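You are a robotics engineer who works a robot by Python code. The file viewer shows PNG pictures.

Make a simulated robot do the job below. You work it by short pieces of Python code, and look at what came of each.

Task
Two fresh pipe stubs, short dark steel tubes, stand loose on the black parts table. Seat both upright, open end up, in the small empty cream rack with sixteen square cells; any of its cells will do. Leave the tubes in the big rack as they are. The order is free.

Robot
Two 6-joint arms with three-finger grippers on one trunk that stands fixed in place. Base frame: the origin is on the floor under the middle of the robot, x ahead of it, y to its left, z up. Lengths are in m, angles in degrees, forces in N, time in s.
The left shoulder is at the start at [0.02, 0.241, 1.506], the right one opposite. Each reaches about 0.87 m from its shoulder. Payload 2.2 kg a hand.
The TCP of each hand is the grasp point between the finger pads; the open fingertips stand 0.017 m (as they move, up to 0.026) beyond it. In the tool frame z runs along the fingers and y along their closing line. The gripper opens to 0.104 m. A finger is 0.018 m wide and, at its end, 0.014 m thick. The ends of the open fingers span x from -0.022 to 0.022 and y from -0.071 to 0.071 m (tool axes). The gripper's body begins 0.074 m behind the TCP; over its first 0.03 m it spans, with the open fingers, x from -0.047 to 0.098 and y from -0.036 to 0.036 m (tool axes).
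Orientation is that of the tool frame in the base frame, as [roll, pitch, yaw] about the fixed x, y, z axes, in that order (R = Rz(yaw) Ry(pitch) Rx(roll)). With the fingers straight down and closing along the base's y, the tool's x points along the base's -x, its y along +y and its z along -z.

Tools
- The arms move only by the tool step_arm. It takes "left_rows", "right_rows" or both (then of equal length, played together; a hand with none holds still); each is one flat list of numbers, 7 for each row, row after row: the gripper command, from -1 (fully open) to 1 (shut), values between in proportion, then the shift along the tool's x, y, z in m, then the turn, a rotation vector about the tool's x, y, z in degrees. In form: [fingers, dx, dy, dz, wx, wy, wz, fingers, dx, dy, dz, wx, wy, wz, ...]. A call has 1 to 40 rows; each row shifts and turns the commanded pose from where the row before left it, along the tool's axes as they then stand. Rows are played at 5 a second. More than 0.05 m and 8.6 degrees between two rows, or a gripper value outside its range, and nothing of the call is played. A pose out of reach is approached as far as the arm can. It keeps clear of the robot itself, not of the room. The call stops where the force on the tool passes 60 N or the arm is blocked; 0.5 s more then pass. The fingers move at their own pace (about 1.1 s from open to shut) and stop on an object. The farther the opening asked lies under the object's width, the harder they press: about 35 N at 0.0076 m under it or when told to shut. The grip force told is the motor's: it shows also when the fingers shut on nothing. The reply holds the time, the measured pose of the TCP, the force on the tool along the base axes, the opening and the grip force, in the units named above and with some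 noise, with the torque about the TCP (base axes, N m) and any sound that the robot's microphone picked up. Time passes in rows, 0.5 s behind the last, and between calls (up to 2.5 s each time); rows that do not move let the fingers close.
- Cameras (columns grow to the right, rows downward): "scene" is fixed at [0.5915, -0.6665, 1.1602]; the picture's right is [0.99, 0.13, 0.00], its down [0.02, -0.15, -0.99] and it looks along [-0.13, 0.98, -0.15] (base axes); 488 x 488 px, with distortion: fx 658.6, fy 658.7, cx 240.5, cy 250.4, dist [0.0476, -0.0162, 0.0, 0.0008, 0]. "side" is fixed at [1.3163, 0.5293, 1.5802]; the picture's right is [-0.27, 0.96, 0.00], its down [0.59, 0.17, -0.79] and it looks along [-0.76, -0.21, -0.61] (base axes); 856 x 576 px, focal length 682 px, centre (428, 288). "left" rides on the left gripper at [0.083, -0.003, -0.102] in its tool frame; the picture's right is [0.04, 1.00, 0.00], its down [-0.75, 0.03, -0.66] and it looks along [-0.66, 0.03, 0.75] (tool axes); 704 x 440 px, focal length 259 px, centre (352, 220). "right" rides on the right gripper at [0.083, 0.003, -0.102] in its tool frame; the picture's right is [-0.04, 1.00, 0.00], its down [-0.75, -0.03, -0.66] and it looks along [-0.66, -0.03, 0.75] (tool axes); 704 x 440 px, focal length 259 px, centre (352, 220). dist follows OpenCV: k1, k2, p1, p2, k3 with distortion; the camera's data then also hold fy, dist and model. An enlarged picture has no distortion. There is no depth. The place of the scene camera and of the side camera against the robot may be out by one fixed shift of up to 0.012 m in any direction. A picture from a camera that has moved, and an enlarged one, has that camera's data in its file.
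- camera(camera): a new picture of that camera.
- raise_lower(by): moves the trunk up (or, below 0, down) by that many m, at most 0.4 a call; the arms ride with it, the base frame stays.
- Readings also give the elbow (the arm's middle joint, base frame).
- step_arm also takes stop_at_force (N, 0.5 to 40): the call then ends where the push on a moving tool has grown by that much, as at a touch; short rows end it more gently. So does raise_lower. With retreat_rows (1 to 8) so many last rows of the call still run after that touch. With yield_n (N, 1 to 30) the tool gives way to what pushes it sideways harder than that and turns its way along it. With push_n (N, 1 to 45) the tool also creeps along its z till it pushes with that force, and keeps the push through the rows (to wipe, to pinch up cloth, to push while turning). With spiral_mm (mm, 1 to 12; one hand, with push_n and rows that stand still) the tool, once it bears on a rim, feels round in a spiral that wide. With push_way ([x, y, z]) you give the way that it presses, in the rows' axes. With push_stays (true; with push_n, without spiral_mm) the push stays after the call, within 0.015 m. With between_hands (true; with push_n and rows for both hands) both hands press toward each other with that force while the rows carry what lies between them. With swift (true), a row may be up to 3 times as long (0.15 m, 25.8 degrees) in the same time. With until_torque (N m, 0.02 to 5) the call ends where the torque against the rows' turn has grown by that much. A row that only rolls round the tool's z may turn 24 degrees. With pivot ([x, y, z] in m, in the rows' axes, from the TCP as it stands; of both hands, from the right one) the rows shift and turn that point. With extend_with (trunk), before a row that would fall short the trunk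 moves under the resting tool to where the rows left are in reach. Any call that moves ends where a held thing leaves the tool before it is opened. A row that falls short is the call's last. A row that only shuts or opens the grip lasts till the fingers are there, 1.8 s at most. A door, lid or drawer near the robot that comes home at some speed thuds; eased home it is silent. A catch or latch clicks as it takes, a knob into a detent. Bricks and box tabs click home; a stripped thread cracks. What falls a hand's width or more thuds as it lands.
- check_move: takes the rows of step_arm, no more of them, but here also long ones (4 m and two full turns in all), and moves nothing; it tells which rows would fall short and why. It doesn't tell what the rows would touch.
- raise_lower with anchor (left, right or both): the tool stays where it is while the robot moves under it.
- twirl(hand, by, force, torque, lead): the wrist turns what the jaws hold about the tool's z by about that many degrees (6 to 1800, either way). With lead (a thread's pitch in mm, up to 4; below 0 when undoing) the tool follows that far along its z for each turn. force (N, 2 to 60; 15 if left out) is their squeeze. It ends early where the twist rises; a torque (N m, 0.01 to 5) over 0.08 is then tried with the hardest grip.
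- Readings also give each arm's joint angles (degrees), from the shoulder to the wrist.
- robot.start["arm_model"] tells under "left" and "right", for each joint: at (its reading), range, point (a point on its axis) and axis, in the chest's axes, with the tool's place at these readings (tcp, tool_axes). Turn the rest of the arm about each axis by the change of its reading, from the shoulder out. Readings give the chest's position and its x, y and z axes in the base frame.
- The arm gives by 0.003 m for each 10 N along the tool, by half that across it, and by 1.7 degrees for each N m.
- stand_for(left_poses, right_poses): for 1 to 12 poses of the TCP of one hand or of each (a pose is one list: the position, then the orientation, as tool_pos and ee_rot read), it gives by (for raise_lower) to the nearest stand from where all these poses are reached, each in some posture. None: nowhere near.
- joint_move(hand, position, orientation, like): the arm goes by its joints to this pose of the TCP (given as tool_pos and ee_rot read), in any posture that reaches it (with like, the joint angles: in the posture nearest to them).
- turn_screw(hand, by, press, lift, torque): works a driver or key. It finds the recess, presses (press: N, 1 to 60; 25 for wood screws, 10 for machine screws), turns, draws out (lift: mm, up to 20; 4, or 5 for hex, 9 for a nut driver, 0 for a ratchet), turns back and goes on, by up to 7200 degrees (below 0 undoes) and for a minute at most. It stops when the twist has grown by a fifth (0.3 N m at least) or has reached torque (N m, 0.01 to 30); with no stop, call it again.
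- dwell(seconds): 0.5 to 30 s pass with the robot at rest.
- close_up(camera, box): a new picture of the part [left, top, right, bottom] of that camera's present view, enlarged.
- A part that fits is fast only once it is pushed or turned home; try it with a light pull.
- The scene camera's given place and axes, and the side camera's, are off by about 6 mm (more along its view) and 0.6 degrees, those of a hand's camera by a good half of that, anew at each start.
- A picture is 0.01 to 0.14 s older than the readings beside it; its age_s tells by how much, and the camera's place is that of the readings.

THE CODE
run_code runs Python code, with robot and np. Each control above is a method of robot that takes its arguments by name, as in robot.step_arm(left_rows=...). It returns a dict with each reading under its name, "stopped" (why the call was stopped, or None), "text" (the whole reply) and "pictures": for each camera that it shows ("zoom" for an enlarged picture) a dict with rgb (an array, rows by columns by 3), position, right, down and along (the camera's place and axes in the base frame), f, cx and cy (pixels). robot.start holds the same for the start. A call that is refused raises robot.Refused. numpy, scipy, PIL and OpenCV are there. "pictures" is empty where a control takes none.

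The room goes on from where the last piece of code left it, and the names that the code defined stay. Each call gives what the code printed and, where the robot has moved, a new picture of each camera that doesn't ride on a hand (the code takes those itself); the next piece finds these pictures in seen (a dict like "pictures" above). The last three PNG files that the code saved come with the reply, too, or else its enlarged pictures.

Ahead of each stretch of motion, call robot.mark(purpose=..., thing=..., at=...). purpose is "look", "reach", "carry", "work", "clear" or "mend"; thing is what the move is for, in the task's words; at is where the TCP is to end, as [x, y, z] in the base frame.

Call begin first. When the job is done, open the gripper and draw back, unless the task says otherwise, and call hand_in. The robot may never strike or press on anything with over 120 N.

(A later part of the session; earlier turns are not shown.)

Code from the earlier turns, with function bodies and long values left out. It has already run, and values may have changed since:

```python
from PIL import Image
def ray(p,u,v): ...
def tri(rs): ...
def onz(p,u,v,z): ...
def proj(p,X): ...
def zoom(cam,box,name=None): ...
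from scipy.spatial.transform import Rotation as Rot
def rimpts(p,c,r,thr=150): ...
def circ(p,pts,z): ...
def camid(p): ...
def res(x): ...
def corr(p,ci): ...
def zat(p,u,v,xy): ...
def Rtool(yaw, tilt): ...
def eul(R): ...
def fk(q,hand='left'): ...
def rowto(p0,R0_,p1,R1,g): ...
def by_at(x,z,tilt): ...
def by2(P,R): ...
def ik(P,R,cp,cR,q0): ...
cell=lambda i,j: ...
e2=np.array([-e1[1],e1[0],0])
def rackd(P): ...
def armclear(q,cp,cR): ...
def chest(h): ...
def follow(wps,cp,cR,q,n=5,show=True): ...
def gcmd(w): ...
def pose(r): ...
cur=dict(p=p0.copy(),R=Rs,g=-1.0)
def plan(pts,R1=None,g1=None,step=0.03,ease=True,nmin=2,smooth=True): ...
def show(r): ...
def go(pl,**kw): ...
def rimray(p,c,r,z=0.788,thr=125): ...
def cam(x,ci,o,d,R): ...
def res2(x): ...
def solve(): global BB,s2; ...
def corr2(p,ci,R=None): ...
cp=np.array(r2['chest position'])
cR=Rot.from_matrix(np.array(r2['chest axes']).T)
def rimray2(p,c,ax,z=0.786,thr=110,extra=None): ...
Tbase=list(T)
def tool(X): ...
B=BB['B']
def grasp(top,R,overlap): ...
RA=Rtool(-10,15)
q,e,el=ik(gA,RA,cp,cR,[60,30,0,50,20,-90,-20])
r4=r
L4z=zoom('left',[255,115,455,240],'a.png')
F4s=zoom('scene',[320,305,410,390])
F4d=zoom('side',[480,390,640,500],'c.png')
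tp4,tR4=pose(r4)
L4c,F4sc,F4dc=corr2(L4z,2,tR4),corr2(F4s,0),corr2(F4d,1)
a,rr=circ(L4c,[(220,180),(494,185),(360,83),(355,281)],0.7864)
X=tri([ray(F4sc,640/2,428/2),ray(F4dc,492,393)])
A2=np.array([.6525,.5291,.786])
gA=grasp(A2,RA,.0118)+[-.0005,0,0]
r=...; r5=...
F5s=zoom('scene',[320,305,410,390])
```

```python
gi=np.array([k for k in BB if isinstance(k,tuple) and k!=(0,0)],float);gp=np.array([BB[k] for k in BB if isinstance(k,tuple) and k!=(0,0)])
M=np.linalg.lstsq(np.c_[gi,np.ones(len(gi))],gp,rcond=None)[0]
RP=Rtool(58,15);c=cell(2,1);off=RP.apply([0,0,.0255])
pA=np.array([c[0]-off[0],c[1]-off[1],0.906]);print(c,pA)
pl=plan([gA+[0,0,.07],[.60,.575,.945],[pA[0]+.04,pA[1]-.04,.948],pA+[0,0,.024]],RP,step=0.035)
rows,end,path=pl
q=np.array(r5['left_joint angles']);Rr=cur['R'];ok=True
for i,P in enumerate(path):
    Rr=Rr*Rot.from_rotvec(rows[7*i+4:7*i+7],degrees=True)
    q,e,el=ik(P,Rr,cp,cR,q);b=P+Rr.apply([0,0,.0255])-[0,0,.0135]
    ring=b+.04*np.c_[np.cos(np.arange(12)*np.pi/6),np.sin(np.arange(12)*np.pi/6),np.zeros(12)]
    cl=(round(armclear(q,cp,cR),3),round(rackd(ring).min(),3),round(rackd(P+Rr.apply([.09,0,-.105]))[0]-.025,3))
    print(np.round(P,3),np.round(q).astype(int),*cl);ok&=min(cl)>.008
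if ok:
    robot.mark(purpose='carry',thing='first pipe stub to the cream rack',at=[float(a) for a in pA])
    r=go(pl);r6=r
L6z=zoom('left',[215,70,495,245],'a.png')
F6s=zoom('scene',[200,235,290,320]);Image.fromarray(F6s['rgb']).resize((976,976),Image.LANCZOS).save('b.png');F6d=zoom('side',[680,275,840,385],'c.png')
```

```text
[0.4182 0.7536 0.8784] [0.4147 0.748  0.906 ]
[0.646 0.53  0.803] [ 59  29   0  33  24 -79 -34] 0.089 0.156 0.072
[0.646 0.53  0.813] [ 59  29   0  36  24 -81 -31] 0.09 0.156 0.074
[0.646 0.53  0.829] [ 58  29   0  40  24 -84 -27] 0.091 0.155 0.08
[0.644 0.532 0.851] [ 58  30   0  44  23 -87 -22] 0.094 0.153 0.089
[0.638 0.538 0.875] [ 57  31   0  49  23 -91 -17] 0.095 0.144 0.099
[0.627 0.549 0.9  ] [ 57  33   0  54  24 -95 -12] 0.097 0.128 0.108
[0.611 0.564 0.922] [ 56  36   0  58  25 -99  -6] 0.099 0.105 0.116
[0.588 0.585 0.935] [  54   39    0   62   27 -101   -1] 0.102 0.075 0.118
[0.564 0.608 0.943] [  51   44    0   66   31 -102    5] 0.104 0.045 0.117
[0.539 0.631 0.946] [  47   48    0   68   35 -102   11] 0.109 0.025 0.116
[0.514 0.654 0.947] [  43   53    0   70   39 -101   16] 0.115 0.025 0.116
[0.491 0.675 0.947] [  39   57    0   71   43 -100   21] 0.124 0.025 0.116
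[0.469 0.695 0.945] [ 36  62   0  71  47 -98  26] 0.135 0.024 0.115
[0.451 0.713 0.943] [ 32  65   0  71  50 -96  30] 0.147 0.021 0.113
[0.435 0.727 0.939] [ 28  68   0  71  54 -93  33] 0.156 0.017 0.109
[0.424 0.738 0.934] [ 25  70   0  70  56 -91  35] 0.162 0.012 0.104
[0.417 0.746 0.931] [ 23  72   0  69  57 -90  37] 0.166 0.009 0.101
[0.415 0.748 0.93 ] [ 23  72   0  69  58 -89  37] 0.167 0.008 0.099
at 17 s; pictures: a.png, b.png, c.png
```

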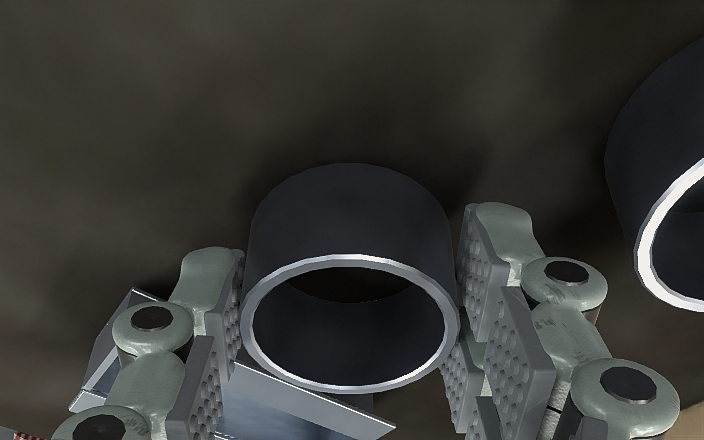

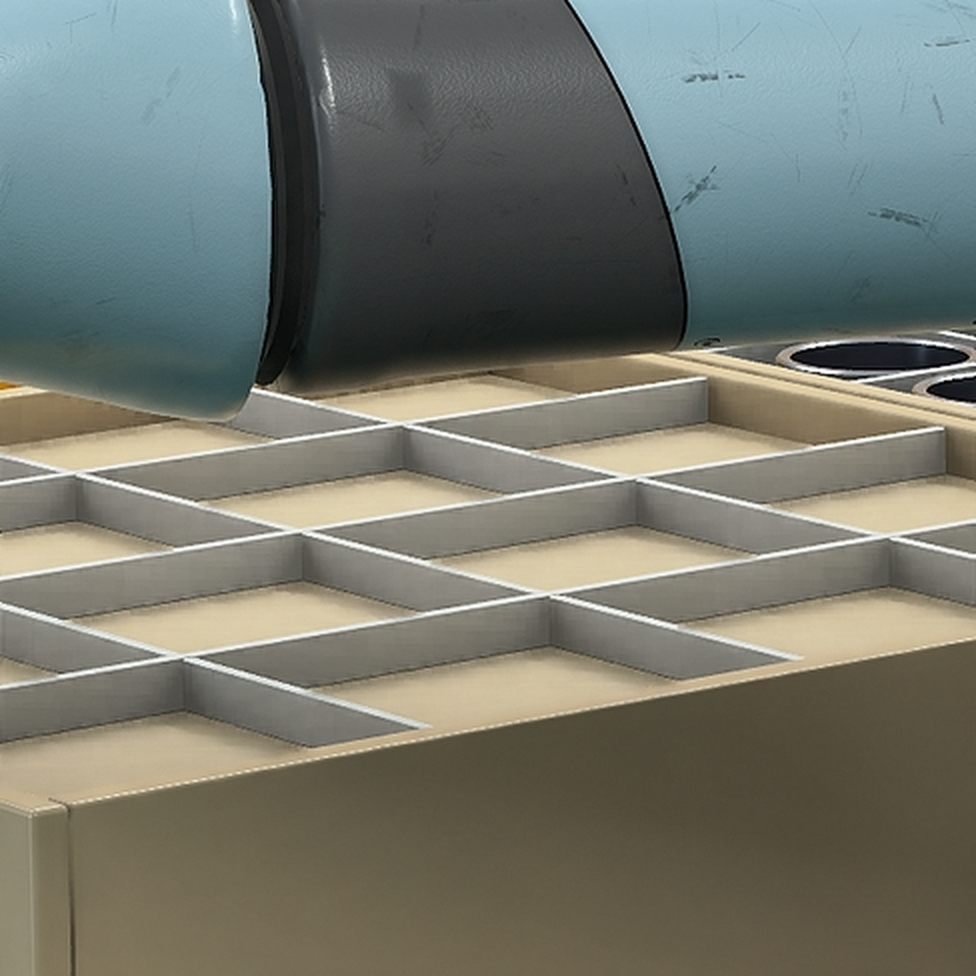

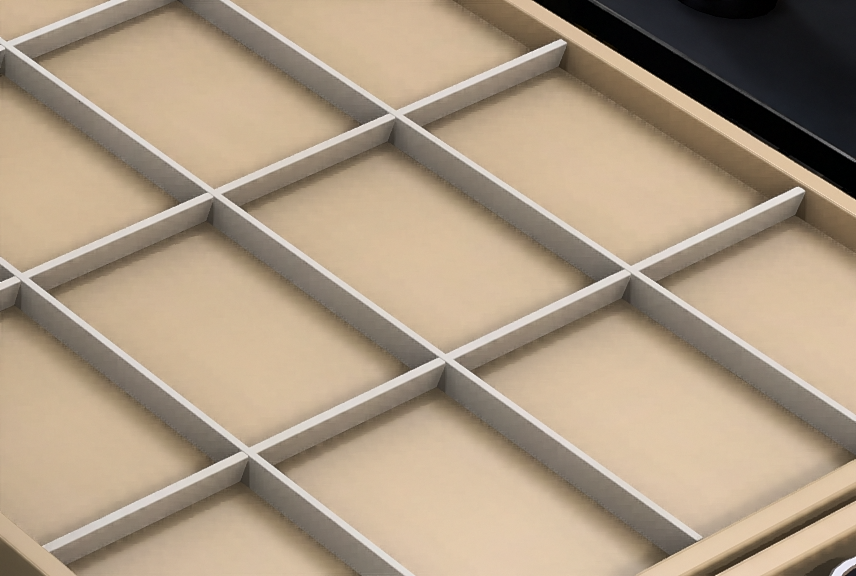

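```python
pl=plan([gA+[0,0,.07],[.60,.575,.945],[pA[0]+.04,pA[1]-.04,.948],pA+[0,0,.027]],RP,step=0.035)
robot.mark(purpose='carry',thing='first pipe stub to the cream rack',at=[float(a) for a in pA])
r=go(pl);r6=r
L6z=zoom('left',[215,70,495,245],'a.png')
F6s=zoom('scene',[210,230,300,315]);Image.fromarray(F6s['rgb']).resize((976,976),Image.LANCZOS).save('b.png');F6d=zoom('side',[650,265,810,375],'c.png')
```

```text
{'stopped': None, 'time_s': 21.5, 'left_tool_pos': [0.4155, 0.7463, 0.9318], 'left_ee_rot': [180.0, 15.0, -122.2], 'left_ft_force': [0.2, -0.1, -1.0], 'left_wrist_torque': [-0.01, -0.03, 0.01], 'left_opening': 0.0473, 'left_grip_force': 20.2, 'left_joint angles': [23.0, 72.1, 0.0, 69.7, 57.7, -89.8, 37.1], 'left_elbow': [0.1018, 0.5707, 1.0847], 'right_tool_pos': [0.5068, -0.2409, 0.7563], 'right_ft_force': [-0.4, 0.0, 0.9], "left joints allow a turn about the tool's z of": [210.0, -130.0], 'chest position': [0.0195, -0.0002, 1.1766], 'chest axes': [[0.9974, 0.0, -0.0724], [0.0, 1.0, -0.0003], [0.0724, 0.0003, 0.9974]]}
at 22 s; pictures: scene, side, a.png, b.png, c.png
```

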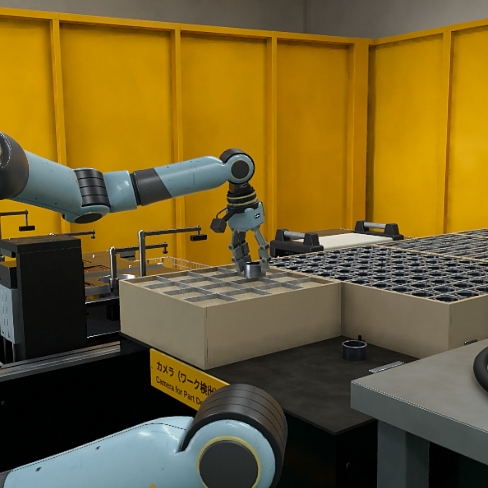

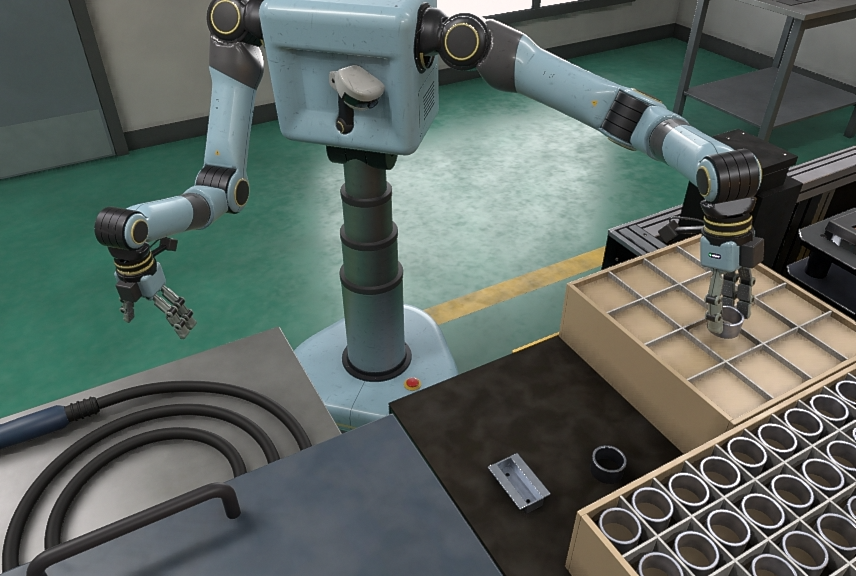

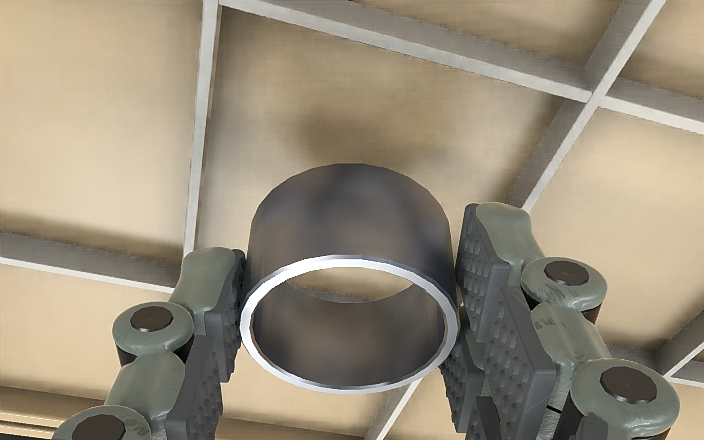

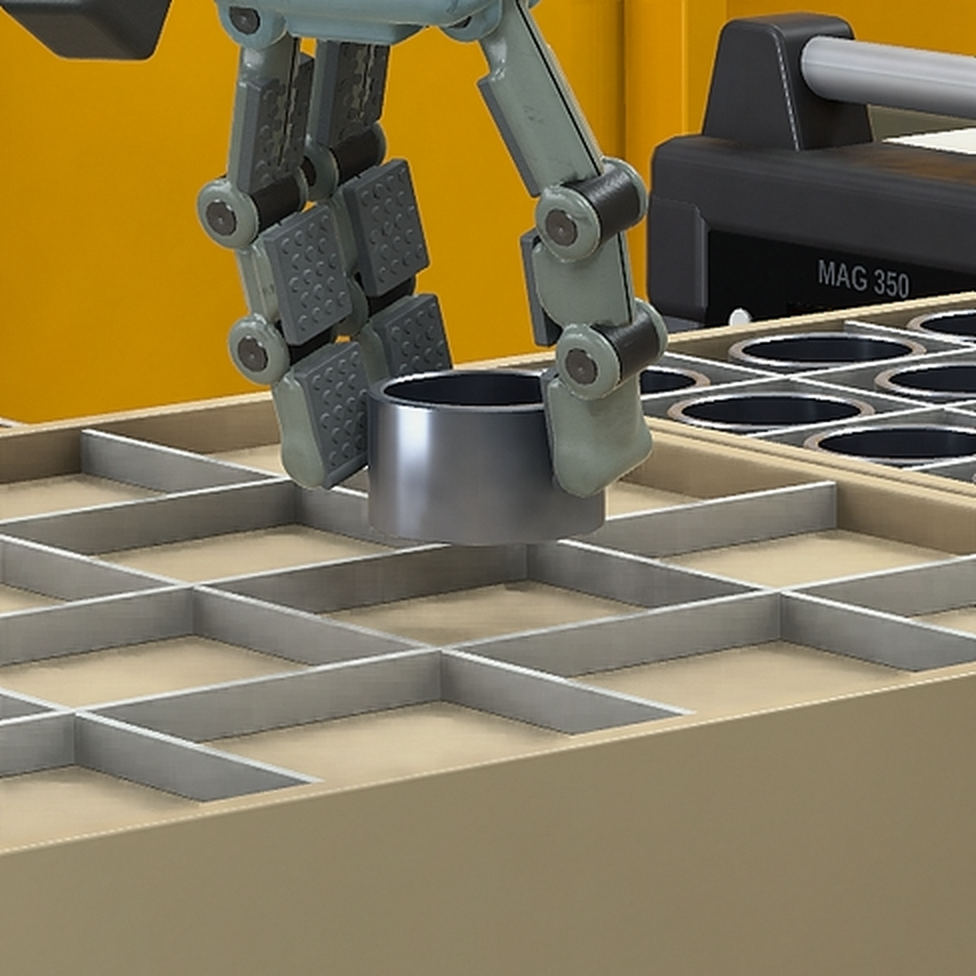

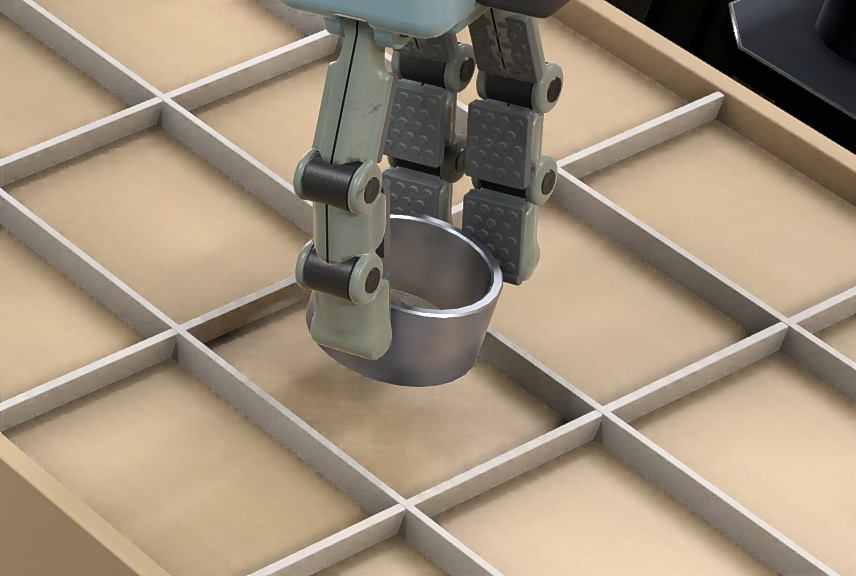

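```python
tp6,tR6=pose(r6)
L6c,F6sc,F6dc=corr2(L6z,2,tR6),corr2(F6s,0),corr2(F6d,1)
print('2,2',onz(L6c,597,100,.8783),BB[(2,2)]);print('2,1',onz(L6c,210,2,.8783),BB[(2,1)])
st=tri([ray(F6sc,488/2,391/2),ray(F6dc,408,265)]);print('stub',st,c)
print(circ(L6c,[(241,322),(459,326),(351,255),(350,393)],st[0][2]))
print('B now',onz(corr2(seen['side'],1),609,459,.786),B)
```

```text
2,2 [0.3582 0.7531 0.8783] [0.3585 0.7516 0.8787]
2,1 [0.4184 0.695  0.8783] [0.4159 0.6938 0.878 ]
stub (array([0.4194, 0.7493, 0.9198]), [0.0003, 0.0003]) [0.4182 0.7536 0.8784]
(array([0.4197, 0.7527, 0.024 ]), array([0.0239, 0.0241]))
B now [0.633  0.6089 0.786 ] [0.6317 0.6093 0.786 ]
at 22 s; pictures: none, as the robot has not moved
```

```python
def rows_through(pts,g=None):
    g=cur['g'] if g is None else g
    rows=[];pp=cur['p']
    for p in pts:rows+=rowto(pp,cur['R'],p,cur['R'],g);pp=np.array(p)
    return rows,dict(p=pp,R=cur['R'],g=g),np.array(pts)
s0=cur['p'].copy()
pts=[s0+[0,.001*min(1,d/10),-d/1000] for d in (5,10,15,19,22,23.5,25,26.5,28,29.5)]
r=go(rows_through(pts),stop_at_force=3);r7=r
L7z=zoom('left',[215,70,495,245],'a.png')
F7s=zoom('scene',[210,230,300,315]);Image.fromarray(F7s['rgb']).resize((976,976),Image.LANCZOS).save('b.png');F7d=zoom('side',[650,265,810,375],'c.png')
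```

```text
{'stopped': "stopped in row 8 (left hand): the force on the tool changed by as much as was asked; the commanded pose now lies on the row's line, as far along as the tool got", 'time_s': 23.7, 'left_tool_pos': [0.4175, 0.7476, 0.9071], 'left_ee_rot': [-179.9, 15.0, -122.2], 'left_ft_force': [-0.9, 0.3, -0.6], 'left_wrist_torque': [0.01, 0.01, -0.01], 'left_opening': 0.0473, 'left_grip_force': 20.2, 'left_joint angles': [21.5, 70.4, 0.0, 68.4, 56.7, -87.3, 36.8], 'left_elbow': [0.1026, 0.5654, 1.0753], 'right_tool_pos': [0.5068, -0.241, 0.7563], 'right_ft_force': [-0.4, 0.2, 0.4], "left joints allow a turn about the tool's z of": [210.0, -130.0], 'chest position': [0.0195, -0.0003, 1.1766], 'chest axes': [[0.9974, 0.0, -0.0725], [0.0, 1.0, -0.0003], [0.0725, 0.0003, 0.9974]]}
>> stopped in row 8 (left hand): the force on the tool changed by as much as was asked; the commanded pose now lies on the row's line, as far along as the tool got
at 24 s; pictures: scene, side, a.png, b.png, c.png
```

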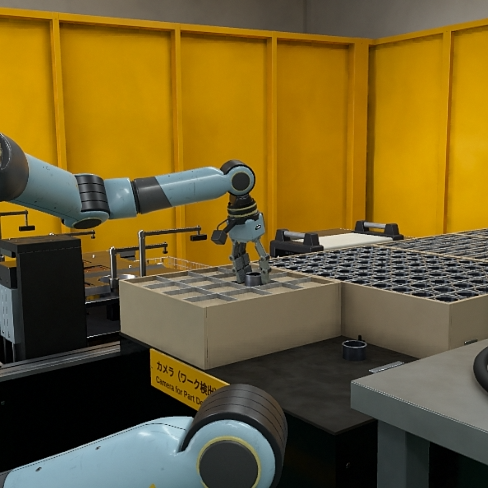

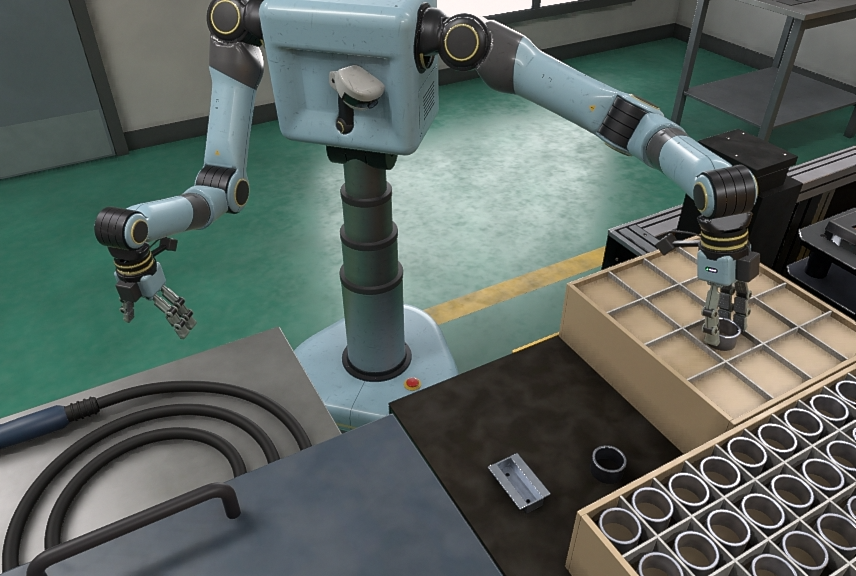

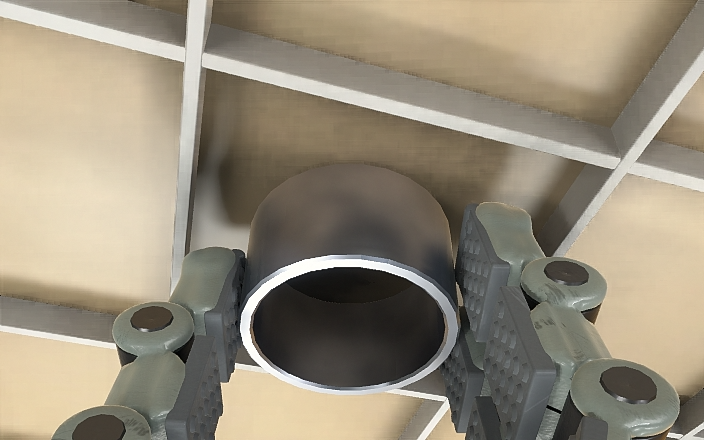

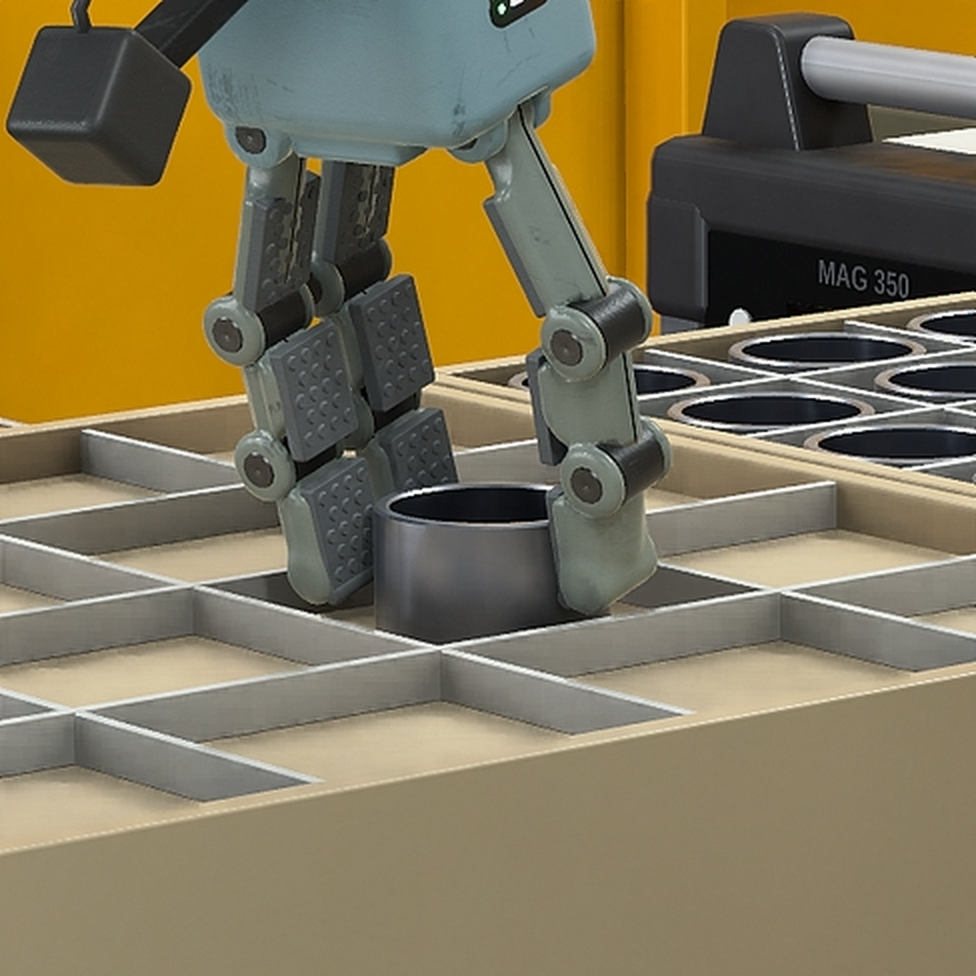

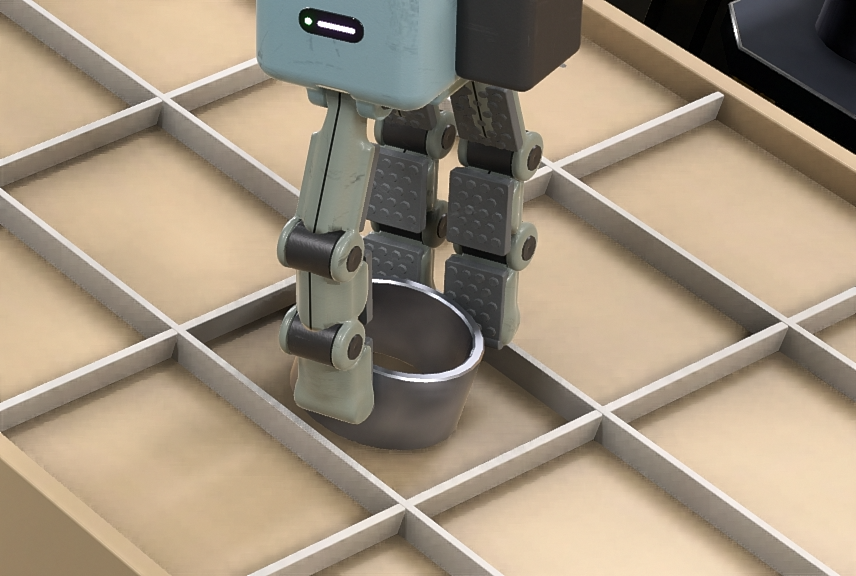

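```python
cur['R']=RP
RB=Rtool(42,19);gB=grasp(B,RB,.0105)
q,e,el=ik(gB,RB,cp,cR,[60,30,0,50,20,-90,20]);print(gB,np.round(q),e,armclear(q,cp,cR))
s0=cur['p'].copy();save=dict(cur)
up=rows_through([s0+[0,0,.008],s0+[0,0,.024]],gcmd(0.056))
cur.update(up[1])
pl=plan([s0+[0.005,-0.005,.05],[gB[0]-.03,gB[1]+.02,.955],gB+[0,0,.09],gB+[0,0,.03]],RB,gcmd(0.066),step=0.035)
cur.update(save)
rows,end,path=pl
q=np.array(r7['left_joint angles']);Rr=RP;ok=True
fp=np.array([[x,y,z] for x in(-.022,.022) for y in(-.055,.055) for z in(.026,-.03)])
for i,P in enumerate(path):
    Rr=Rr*Rot.from_rotvec(rows[7*i+4:7*i+7],degrees=True)
    q,e,el=ik(P,Rr,cp,cR,q)
    cl=(round(armclear(q,cp,cR),3),round(rackd(P+Rr.apply(fp)).min(),3),round(rackd(P+Rr.apply([.09,0,-.105]))[0]-.025,3))
    print(np.round(P,3),np.round(q).astype(int),*cl);ok&=min(cl)>.008
print(robot.check_move(left_rows=up[0]+rows)['text'])
if ok:
    robot.mark(purpose='clear',thing='first pipe stub',at=[float(a) for a in s0+[0,0,.024]])
    r=robot.step_arm(left_rows=[gcmd(0.056),0,0,0,0,0,0]+up[0]);cur.update(up[1]);show(r)
    if not r['stopped']:
        robot.mark(purpose='reach',thing='second pipe stub',at=[float(a) for a in gB])
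        r=go(pl);r8=r
L8z=zoom('left',[255,105,455,230],'a.png')
F8s=zoom('scene',[310,295,400,380]);Image.fromarray(F8s['rgb']).resize((976,976),Image.LANCZOS).save('b.png');F8d=zoom('side',[530,390,690,500],'c.png')
```

```text
[0.6256 0.6038 0.7996] [ 56.  31.   0.  36.  13. -74.  18.] 1.3368820636978909e-08 0.07232603290317714
[0.418 0.747 0.935] [ 25  71   0  69  56 -91  36] 0.165 0.02 0.104
[0.42  0.745 0.946] [ 26  71   0  69  56 -92  36] 0.169 0.031 0.115
[0.433 0.735 0.952] [ 31  68   0  70  52 -95  35] 0.159 0.037 0.12
[0.452 0.723 0.955] [ 36  64   0  69  46 -98  33] 0.146 0.04 0.123
[0.474 0.707 0.956] [  40   59    0   68   40 -100   32] 0.134 0.041 0.123
[0.498 0.691 0.956] [  45   54    0   67   34 -101   30] 0.124 0.041 0.123
[0.525 0.673 0.956] [  49   50    0   65   28 -102   27] 0.117 0.041 0.123
[0.552 0.654 0.953] [  53   45    0   62   23 -101   26] 0.114 0.038 0.125
[0.578 0.636 0.947] [ 57  40   0  58  18 -99  24] 0.112 0.034 0.13
[0.602 0.619 0.934] [ 59  37   0  53  15 -96  23] 0.111 0.045 0.133
[0.616 0.61  0.91 ] [ 59  34   0  50  13 -92  22] 0.105 0.057 0.125
[0.623 0.605 0.884] [ 58  33   0  47  13 -88  21] 0.098 0.065 0.114
[0.626 0.604 0.862] [ 57  32   0  45  13 -84  20] 0.091 0.067 0.105
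[0.626 0.604 0.845] [ 56  32   0  43  13 -82  19] 0.085 0.067 0.098
[0.626 0.604 0.834] [ 56  32   0  42  13 -80  19] 0.081 0.066 0.094
[0.626 0.604 0.83 ] [ 56  32   0  42  13 -79  19] 0.08 0.066 0.093
every row is in reach
{'stopped': None, 'time_s': 25.0, 'left_tool_pos': [0.416, 0.7485, 0.9312], 'left_ee_rot': [180.0, 14.9, -122.2], 'left_ft_force': [-0.2, 0.4, -0.6], 'left_wrist_torque': [0.0, 0.02, 0.0], 'left_opening': 0.0554, 'left_grip_force': 0.1, 'left_joint angles': [23.1, 72.1, 0.0, 69.3, 57.6, -89.8, 36.8], 'left_elbow': [0.1007, 0.5666, 1.0884], 'right_tool_pos': [0.5068, -0.241, 0.7562], 'right_ft_force': [-0.4, -0.1, -0.8], "left joints allow a turn about the tool's z of": [210.0, -130.0], 'chest position': [0.0195, -0.0003, 1.1766], 'chest axes': [[0.9974, 0.0, -0.0725], [0.0, 1.0, -0.0002], [0.0725, 0.0002, 0.9974]]}
{'stopped': None, 'time_s': 29.4, 'left_tool_pos': [0.6224, 0.6054, 0.8322], 'left_ee_rot': [-179.9, 18.9, -138.2], 'left_ft_force': [-0.2, 0.6, -0.5], 'left_wrist_torque': [-0.02, 0.03, -0.01], 'left_opening': 0.0665, 'left_grip_force': 0.1, 'left_joint angles': [55.1, 32.3, 0.0, 43.0, 14.0, -80.2, 18.7], 'left_elbow': [0.282, 0.4256, 1.0159], 'right_tool_pos': [0.5069, -0.2411, 0.7562], 'right_ft_force': [-1.0, 0.5, 0.4], "left joints allow a turn about the tool's z of": [190.0, -150.0], 'chest position': [0.0196, -0.0004, 1.1766], 'chest axes': [[0.9974, 0.0, -0.0725], [0.0, 1.0, -0.0002], [0.0725, 0.0002, 0.9974]]}
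at 29 s; pictures: scene, side, a.png, b.png, c.png
```

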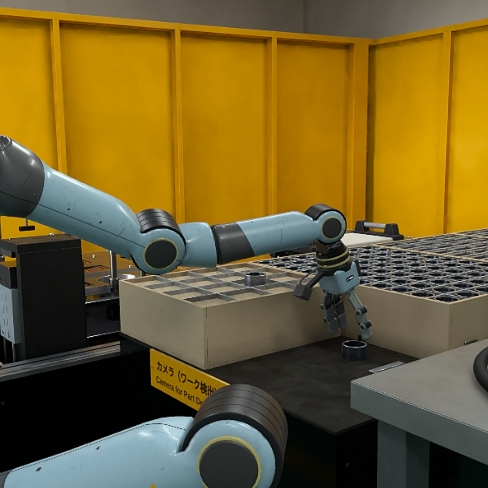

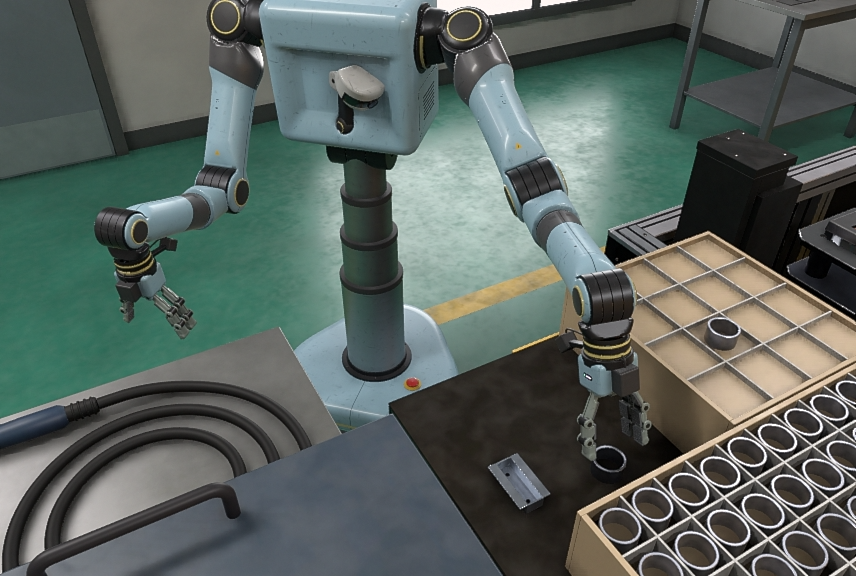

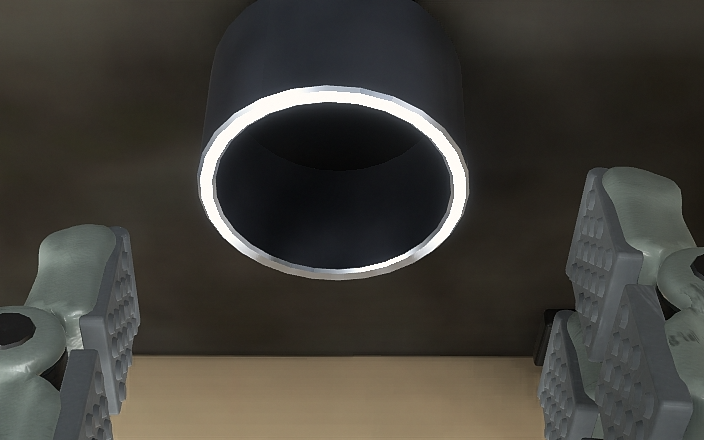

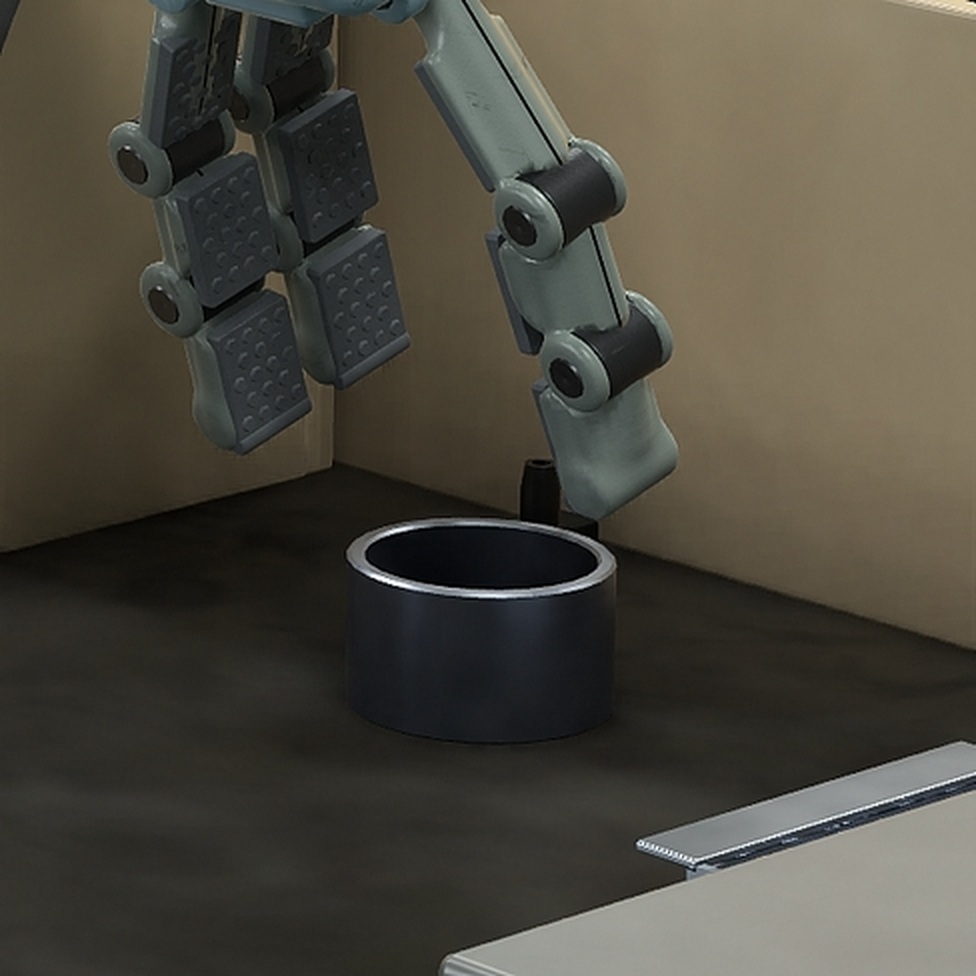

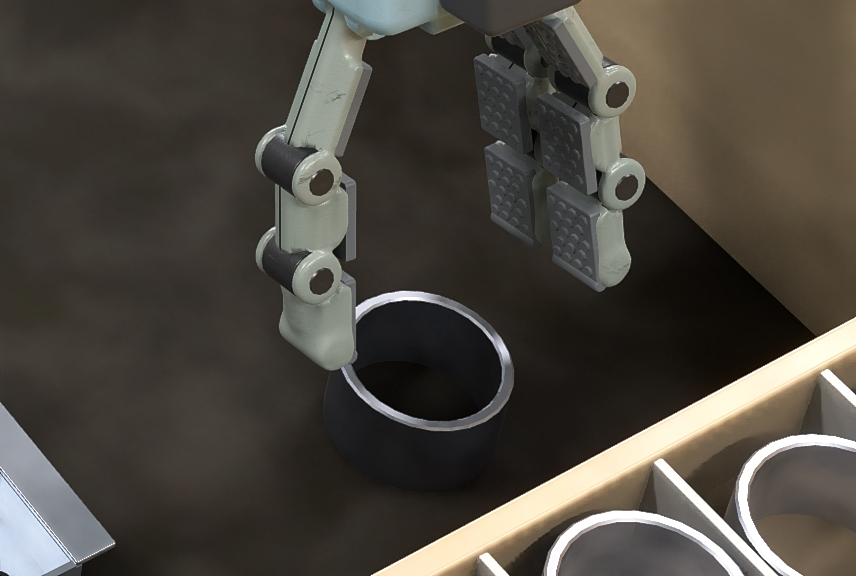

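```python
tp8,tR8=pose(r8)
L8c=corr2(L8z,2,tR8)
a,rr=circ(L8c,[(198,184),(469,190),(333,86),(335,279)],0.786);print(a,B)
rn=robot.camera(camera='left');print({k:rn[k] for k in rn if k in('left_tool_pos','time_s')},rn['pictures']['left']['position']-tR8.apply([.083,-.003,-.102]))
if np.linalg.norm(a[:2]-B[:2])<0.004:
    B2=np.r_[(a[:2]+B[:2])/2,.786];gB=grasp(B2,RB,.0108)
    cur['p']=tp8+[.0005,0,-.001]
    robot.mark(purpose='reach',thing='second pipe stub',at=[float(x) for x in gB])
    r=go(plan([gB+[0,0,.016],gB],g1=gcmd(0.060),step=0.005,ease=False),stop_at_force=6)
    print(gB)
    if r and not r['stopped'] and np.abs(pose(r)[0]-gB).max()<.003:
        r=robot.step_arm(left_rows=[gcmd(0.041),0,0,0,0,0,0]);cur['g']=gcmd(0.041);show(r);r9=r
L9z=zoom('left',[215,70,495,245],'a.png')
F9s=zoom('scene',[310,295,400,380]);Image.fromarray(F9s['rgb']).resize((976,976),Image.LANCZOS).save('b.png');F9d=zoom('side',[530,390,690,500],'c.png')
```

```text
[0.6329 0.6089 0.0239] [0.6317 0.6093 0.786 ]
{} [0.6229 0.6047 0.8313]
{'stopped': None, 'time_s': 31.2, 'left_tool_pos': [0.6281, 0.6029, 0.7985], 'left_ee_rot': [-179.9, 18.9, -138.2], 'left_ft_force': [0.1, -0.7, -0.5], 'left_wrist_torque': [-0.01, -0.01, 0.01], 'left_opening': 0.0604, 'left_grip_force': 0.0, 'left_joint angles': [56.5, 30.7, 0.0, 35.5, 12.6, -73.9, 18.1], 'left_elbow': [0.2917, 0.4157, 1.0187], 'right_tool_pos': [0.5069, -0.2411, 0.7562], 'right_ft_force': [0.1, -0.1, 0.0], "left joints allow a turn about the tool's z of": [190.0, -150.0], 'chest position': [0.0196, -0.0005, 1.1766], 'chest axes': [[0.9974, 0.0, -0.0726], [0.0, 1.0, -0.0001], [0.0726, 0.0001, 0.9974]]}
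[0.6261 0.6036 0.7993]
{'stopped': None, 'time_s': 32.4, 'left_tool_pos': [0.6279, 0.603, 0.7981], 'left_ee_rot': [-179.6, 19.1, -137.9], 'left_ft_force': [-0.8, 0.2, 0.3], 'left_mean force': [-0.14, -0.09, -0.31], 'left_wrist_torque': [0.01, 0.06, -0.01], 'left_opening': 0.0469, 'left_grip_force': 20.7, 'left_joint angles': [55.9, 30.8, 0.0, 36.4, 13.0, -73.8, 18.3], 'left_elbow': [0.2914, 0.4183, 1.0166], 'right_tool_pos': [0.5069, -0.2411, 0.7562], 'right_ft_force': [0.1, 0.1, -0.8], "left joints allow a turn about the tool's z of": [190.0, -150.0], 'chest position': [0.0196, -0.0005, 1.1766], 'chest axes': [[0.9974, 0.0, -0.0726], [0.0, 1.0, -0.0001], [0.0726, 0.0001, 0.9974]]}
at 32 s; pictures: scene, side, a.png, b.png, c.png
```

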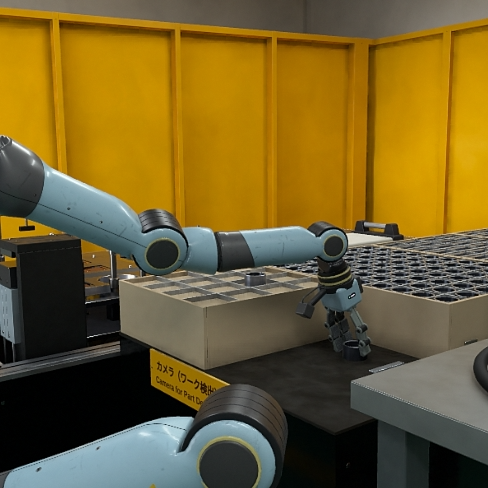

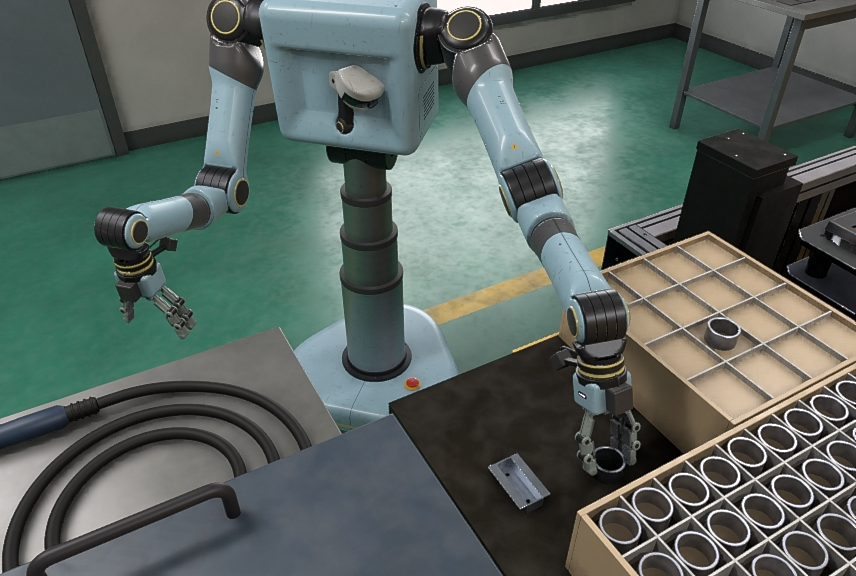

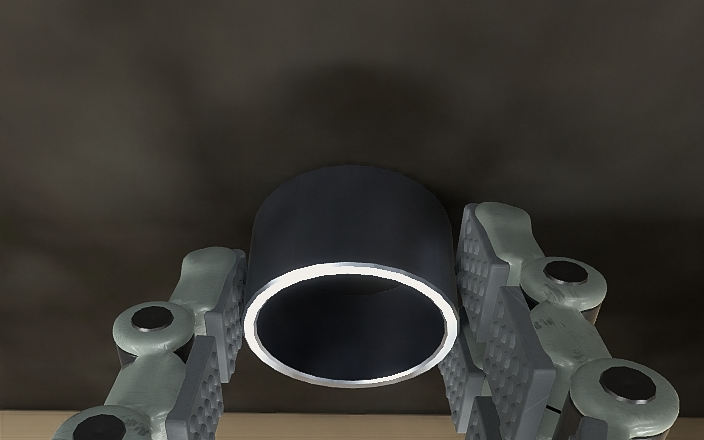

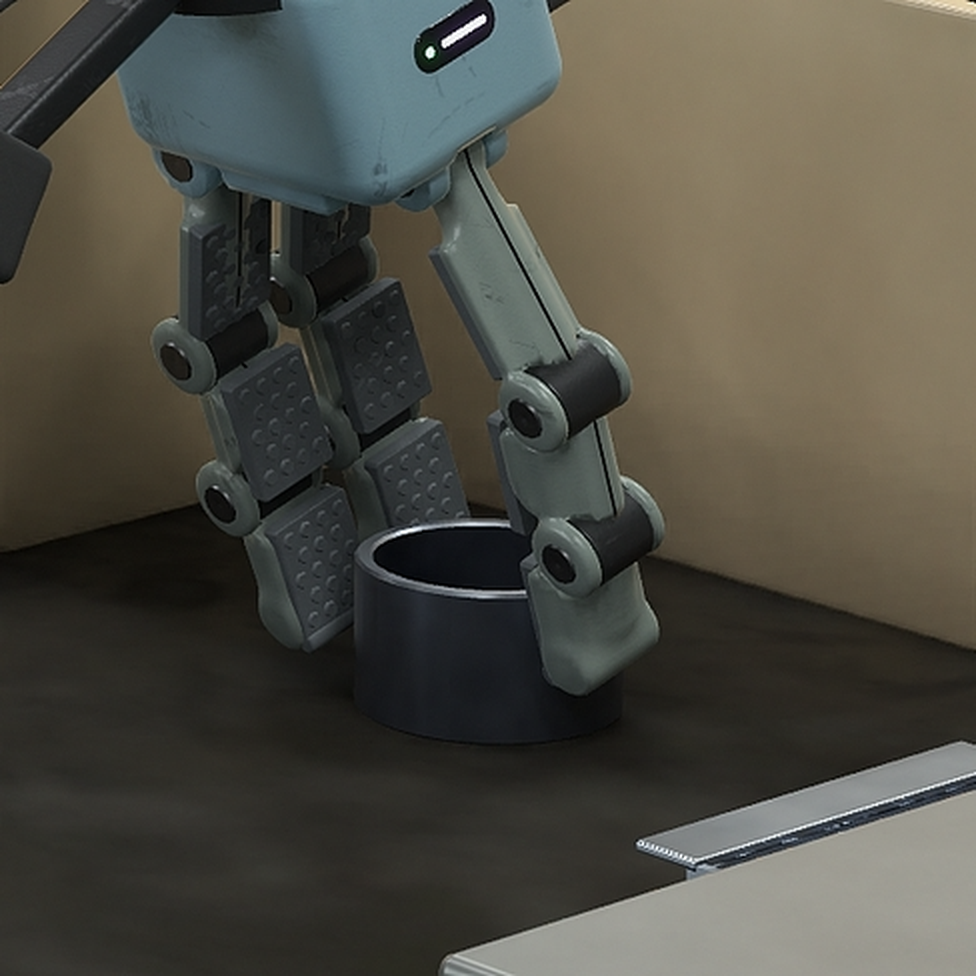

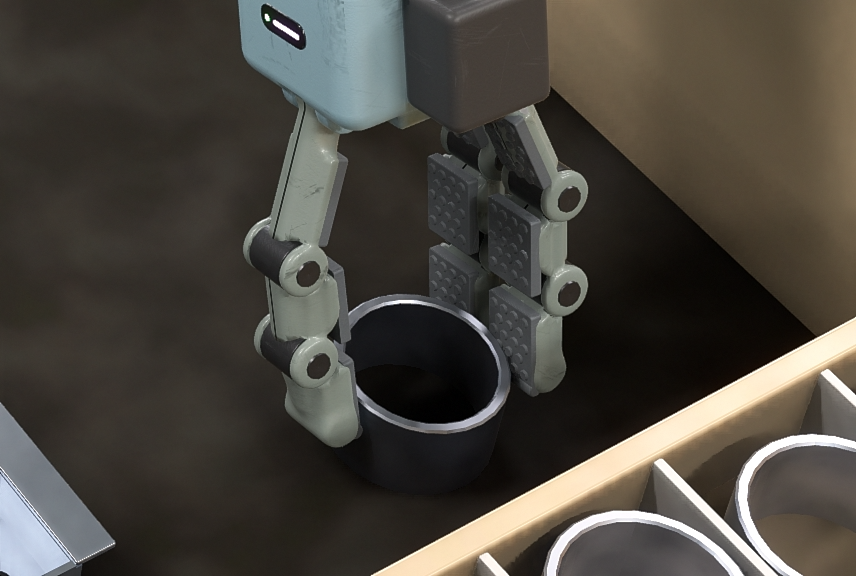

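```python
cur['p']=pose(r9)[0];g0=cur['p'].copy()
RP2=Rtool(56,19);c2=cell(2,0)+.001*e2;off=RP2.apply([0,0,.0255])
pB=np.array([c2[0]-off[0],c2[1]-off[1],0.908]);print(c2,pB)
pl=plan([g0+[0,0,.08],[.60,.615,.948],[pB[0]+.03,pB[1]-.017,.95],pB+[0,0,.027]],RP2,step=0.035)
rows,end,path=pl
q=np.array(r9['left_joint angles']);Rr=cur['R'];ok=True
for i,P in enumerate(path):
    Rr=Rr*Rot.from_rotvec(rows[7*i+4:7*i+7],degrees=True)
    q,e,el=ik(P,Rr,cp,cR,q);b=P+Rr.apply([0,0,.0255])-[0,0,.015]
    ring=b+.045*np.c_[np.cos(np.arange(12)*np.pi/6),np.sin(np.arange(12)*np.pi/6),np.zeros(12)]
    cl=(round(armclear(q,cp,cR),3),round(rackd(ring).min(),3),round(rackd(P+Rr.apply([.09,0,-.105]))[0]-.025,3))
    print(np.round(P,3),np.round(q).astype(int),*cl);ok&=min(cl)>.008
if ok:
    robot.mark(purpose='carry',thing='second pipe stub to the cream rack',at=[float(a) for a in pB])
    r=go(pl);r10=r
L10z=zoom('left',[205,50,505,245],'a.png')
F10s=zoom('scene',[228,235,318,320]);Image.fromarray(F10s['rgb']).resize((976,976),Image.LANCZOS).save('b.png');F10d=zoom('side',[610,280,770,390],'c.png')
```

```text
[0.4754 0.6959 0.8785] [0.4708 0.689  0.908 ]
[0.628 0.603 0.803] [ 57  31   0  36  12 -74  18] 0.076 0.082 0.095
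[0.628 0.603 0.817] [ 57  31   0  38  12 -77  19] 0.079 0.082 0.096
[0.628 0.603 0.838] [ 57  32   0  41  12 -80  21] 0.085 0.082 0.101
[0.626 0.604 0.865] [ 58  32   0  45  12 -85  22] 0.092 0.08 0.109
[0.62  0.606 0.895] [ 58  33   0  49  12 -90  23] 0.098 0.073 0.121
[0.607 0.612 0.925] [ 58  35   0  55  13 -95  25] 0.104 0.06 0.133
[0.582 0.625 0.944] [ 55  39   0  61  17 -99  27] 0.105 0.039 0.132
[0.554 0.642 0.949] [  50   44    0   66   22 -101   30] 0.105 0.026 0.123
[0.527 0.657 0.949] [  45   49    0   70   28 -101   32] 0.108 0.026 0.114
[0.504 0.67  0.947] [  41   54    0   73   34 -100   35] 0.114 0.024 0.109
[0.486 0.68  0.943] [ 36  58   0  75  39 -99  38] 0.121 0.02 0.104
[0.475 0.687 0.937] [ 33  60   0  76  42 -97  40] 0.127 0.014 0.098
[0.471 0.689 0.935] [ 31  61   0  77  43 -96  40] 0.129 0.012 0.096
{'stopped': None, 'time_s': 35.5, 'left_tool_pos': [0.4698, 0.6886, 0.9368], 'left_ee_rot': [-179.8, 18.9, -124.1], 'left_ft_force': [-0.1, -0.5, -0.9], 'left_wrist_torque': [-0.03, 0.02, 0.0], 'left_opening': 0.0469, 'left_grip_force': 20.9, 'left_joint angles': [30.7, 61.9, 0.0, 77.3, 44.2, -95.9, 41.0], 'left_elbow': [0.1386, 0.543, 1.0436], 'right_tool_pos': [0.5069, -0.241, 0.7563], 'right_ft_force': [0.6, 0.5, -0.7], "left joints allow a turn about the tool's z of": [210.0, -130.0], 'chest position': [0.0196, -0.0003, 1.1766], 'chest axes': [[0.9974, -0.0001, -0.0725], [0.0, 1.0, -0.0003], [0.0725, 0.0003, 0.9974]]}
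at 35 s; pictures: scene, side, a.png, b.png, c.png
```

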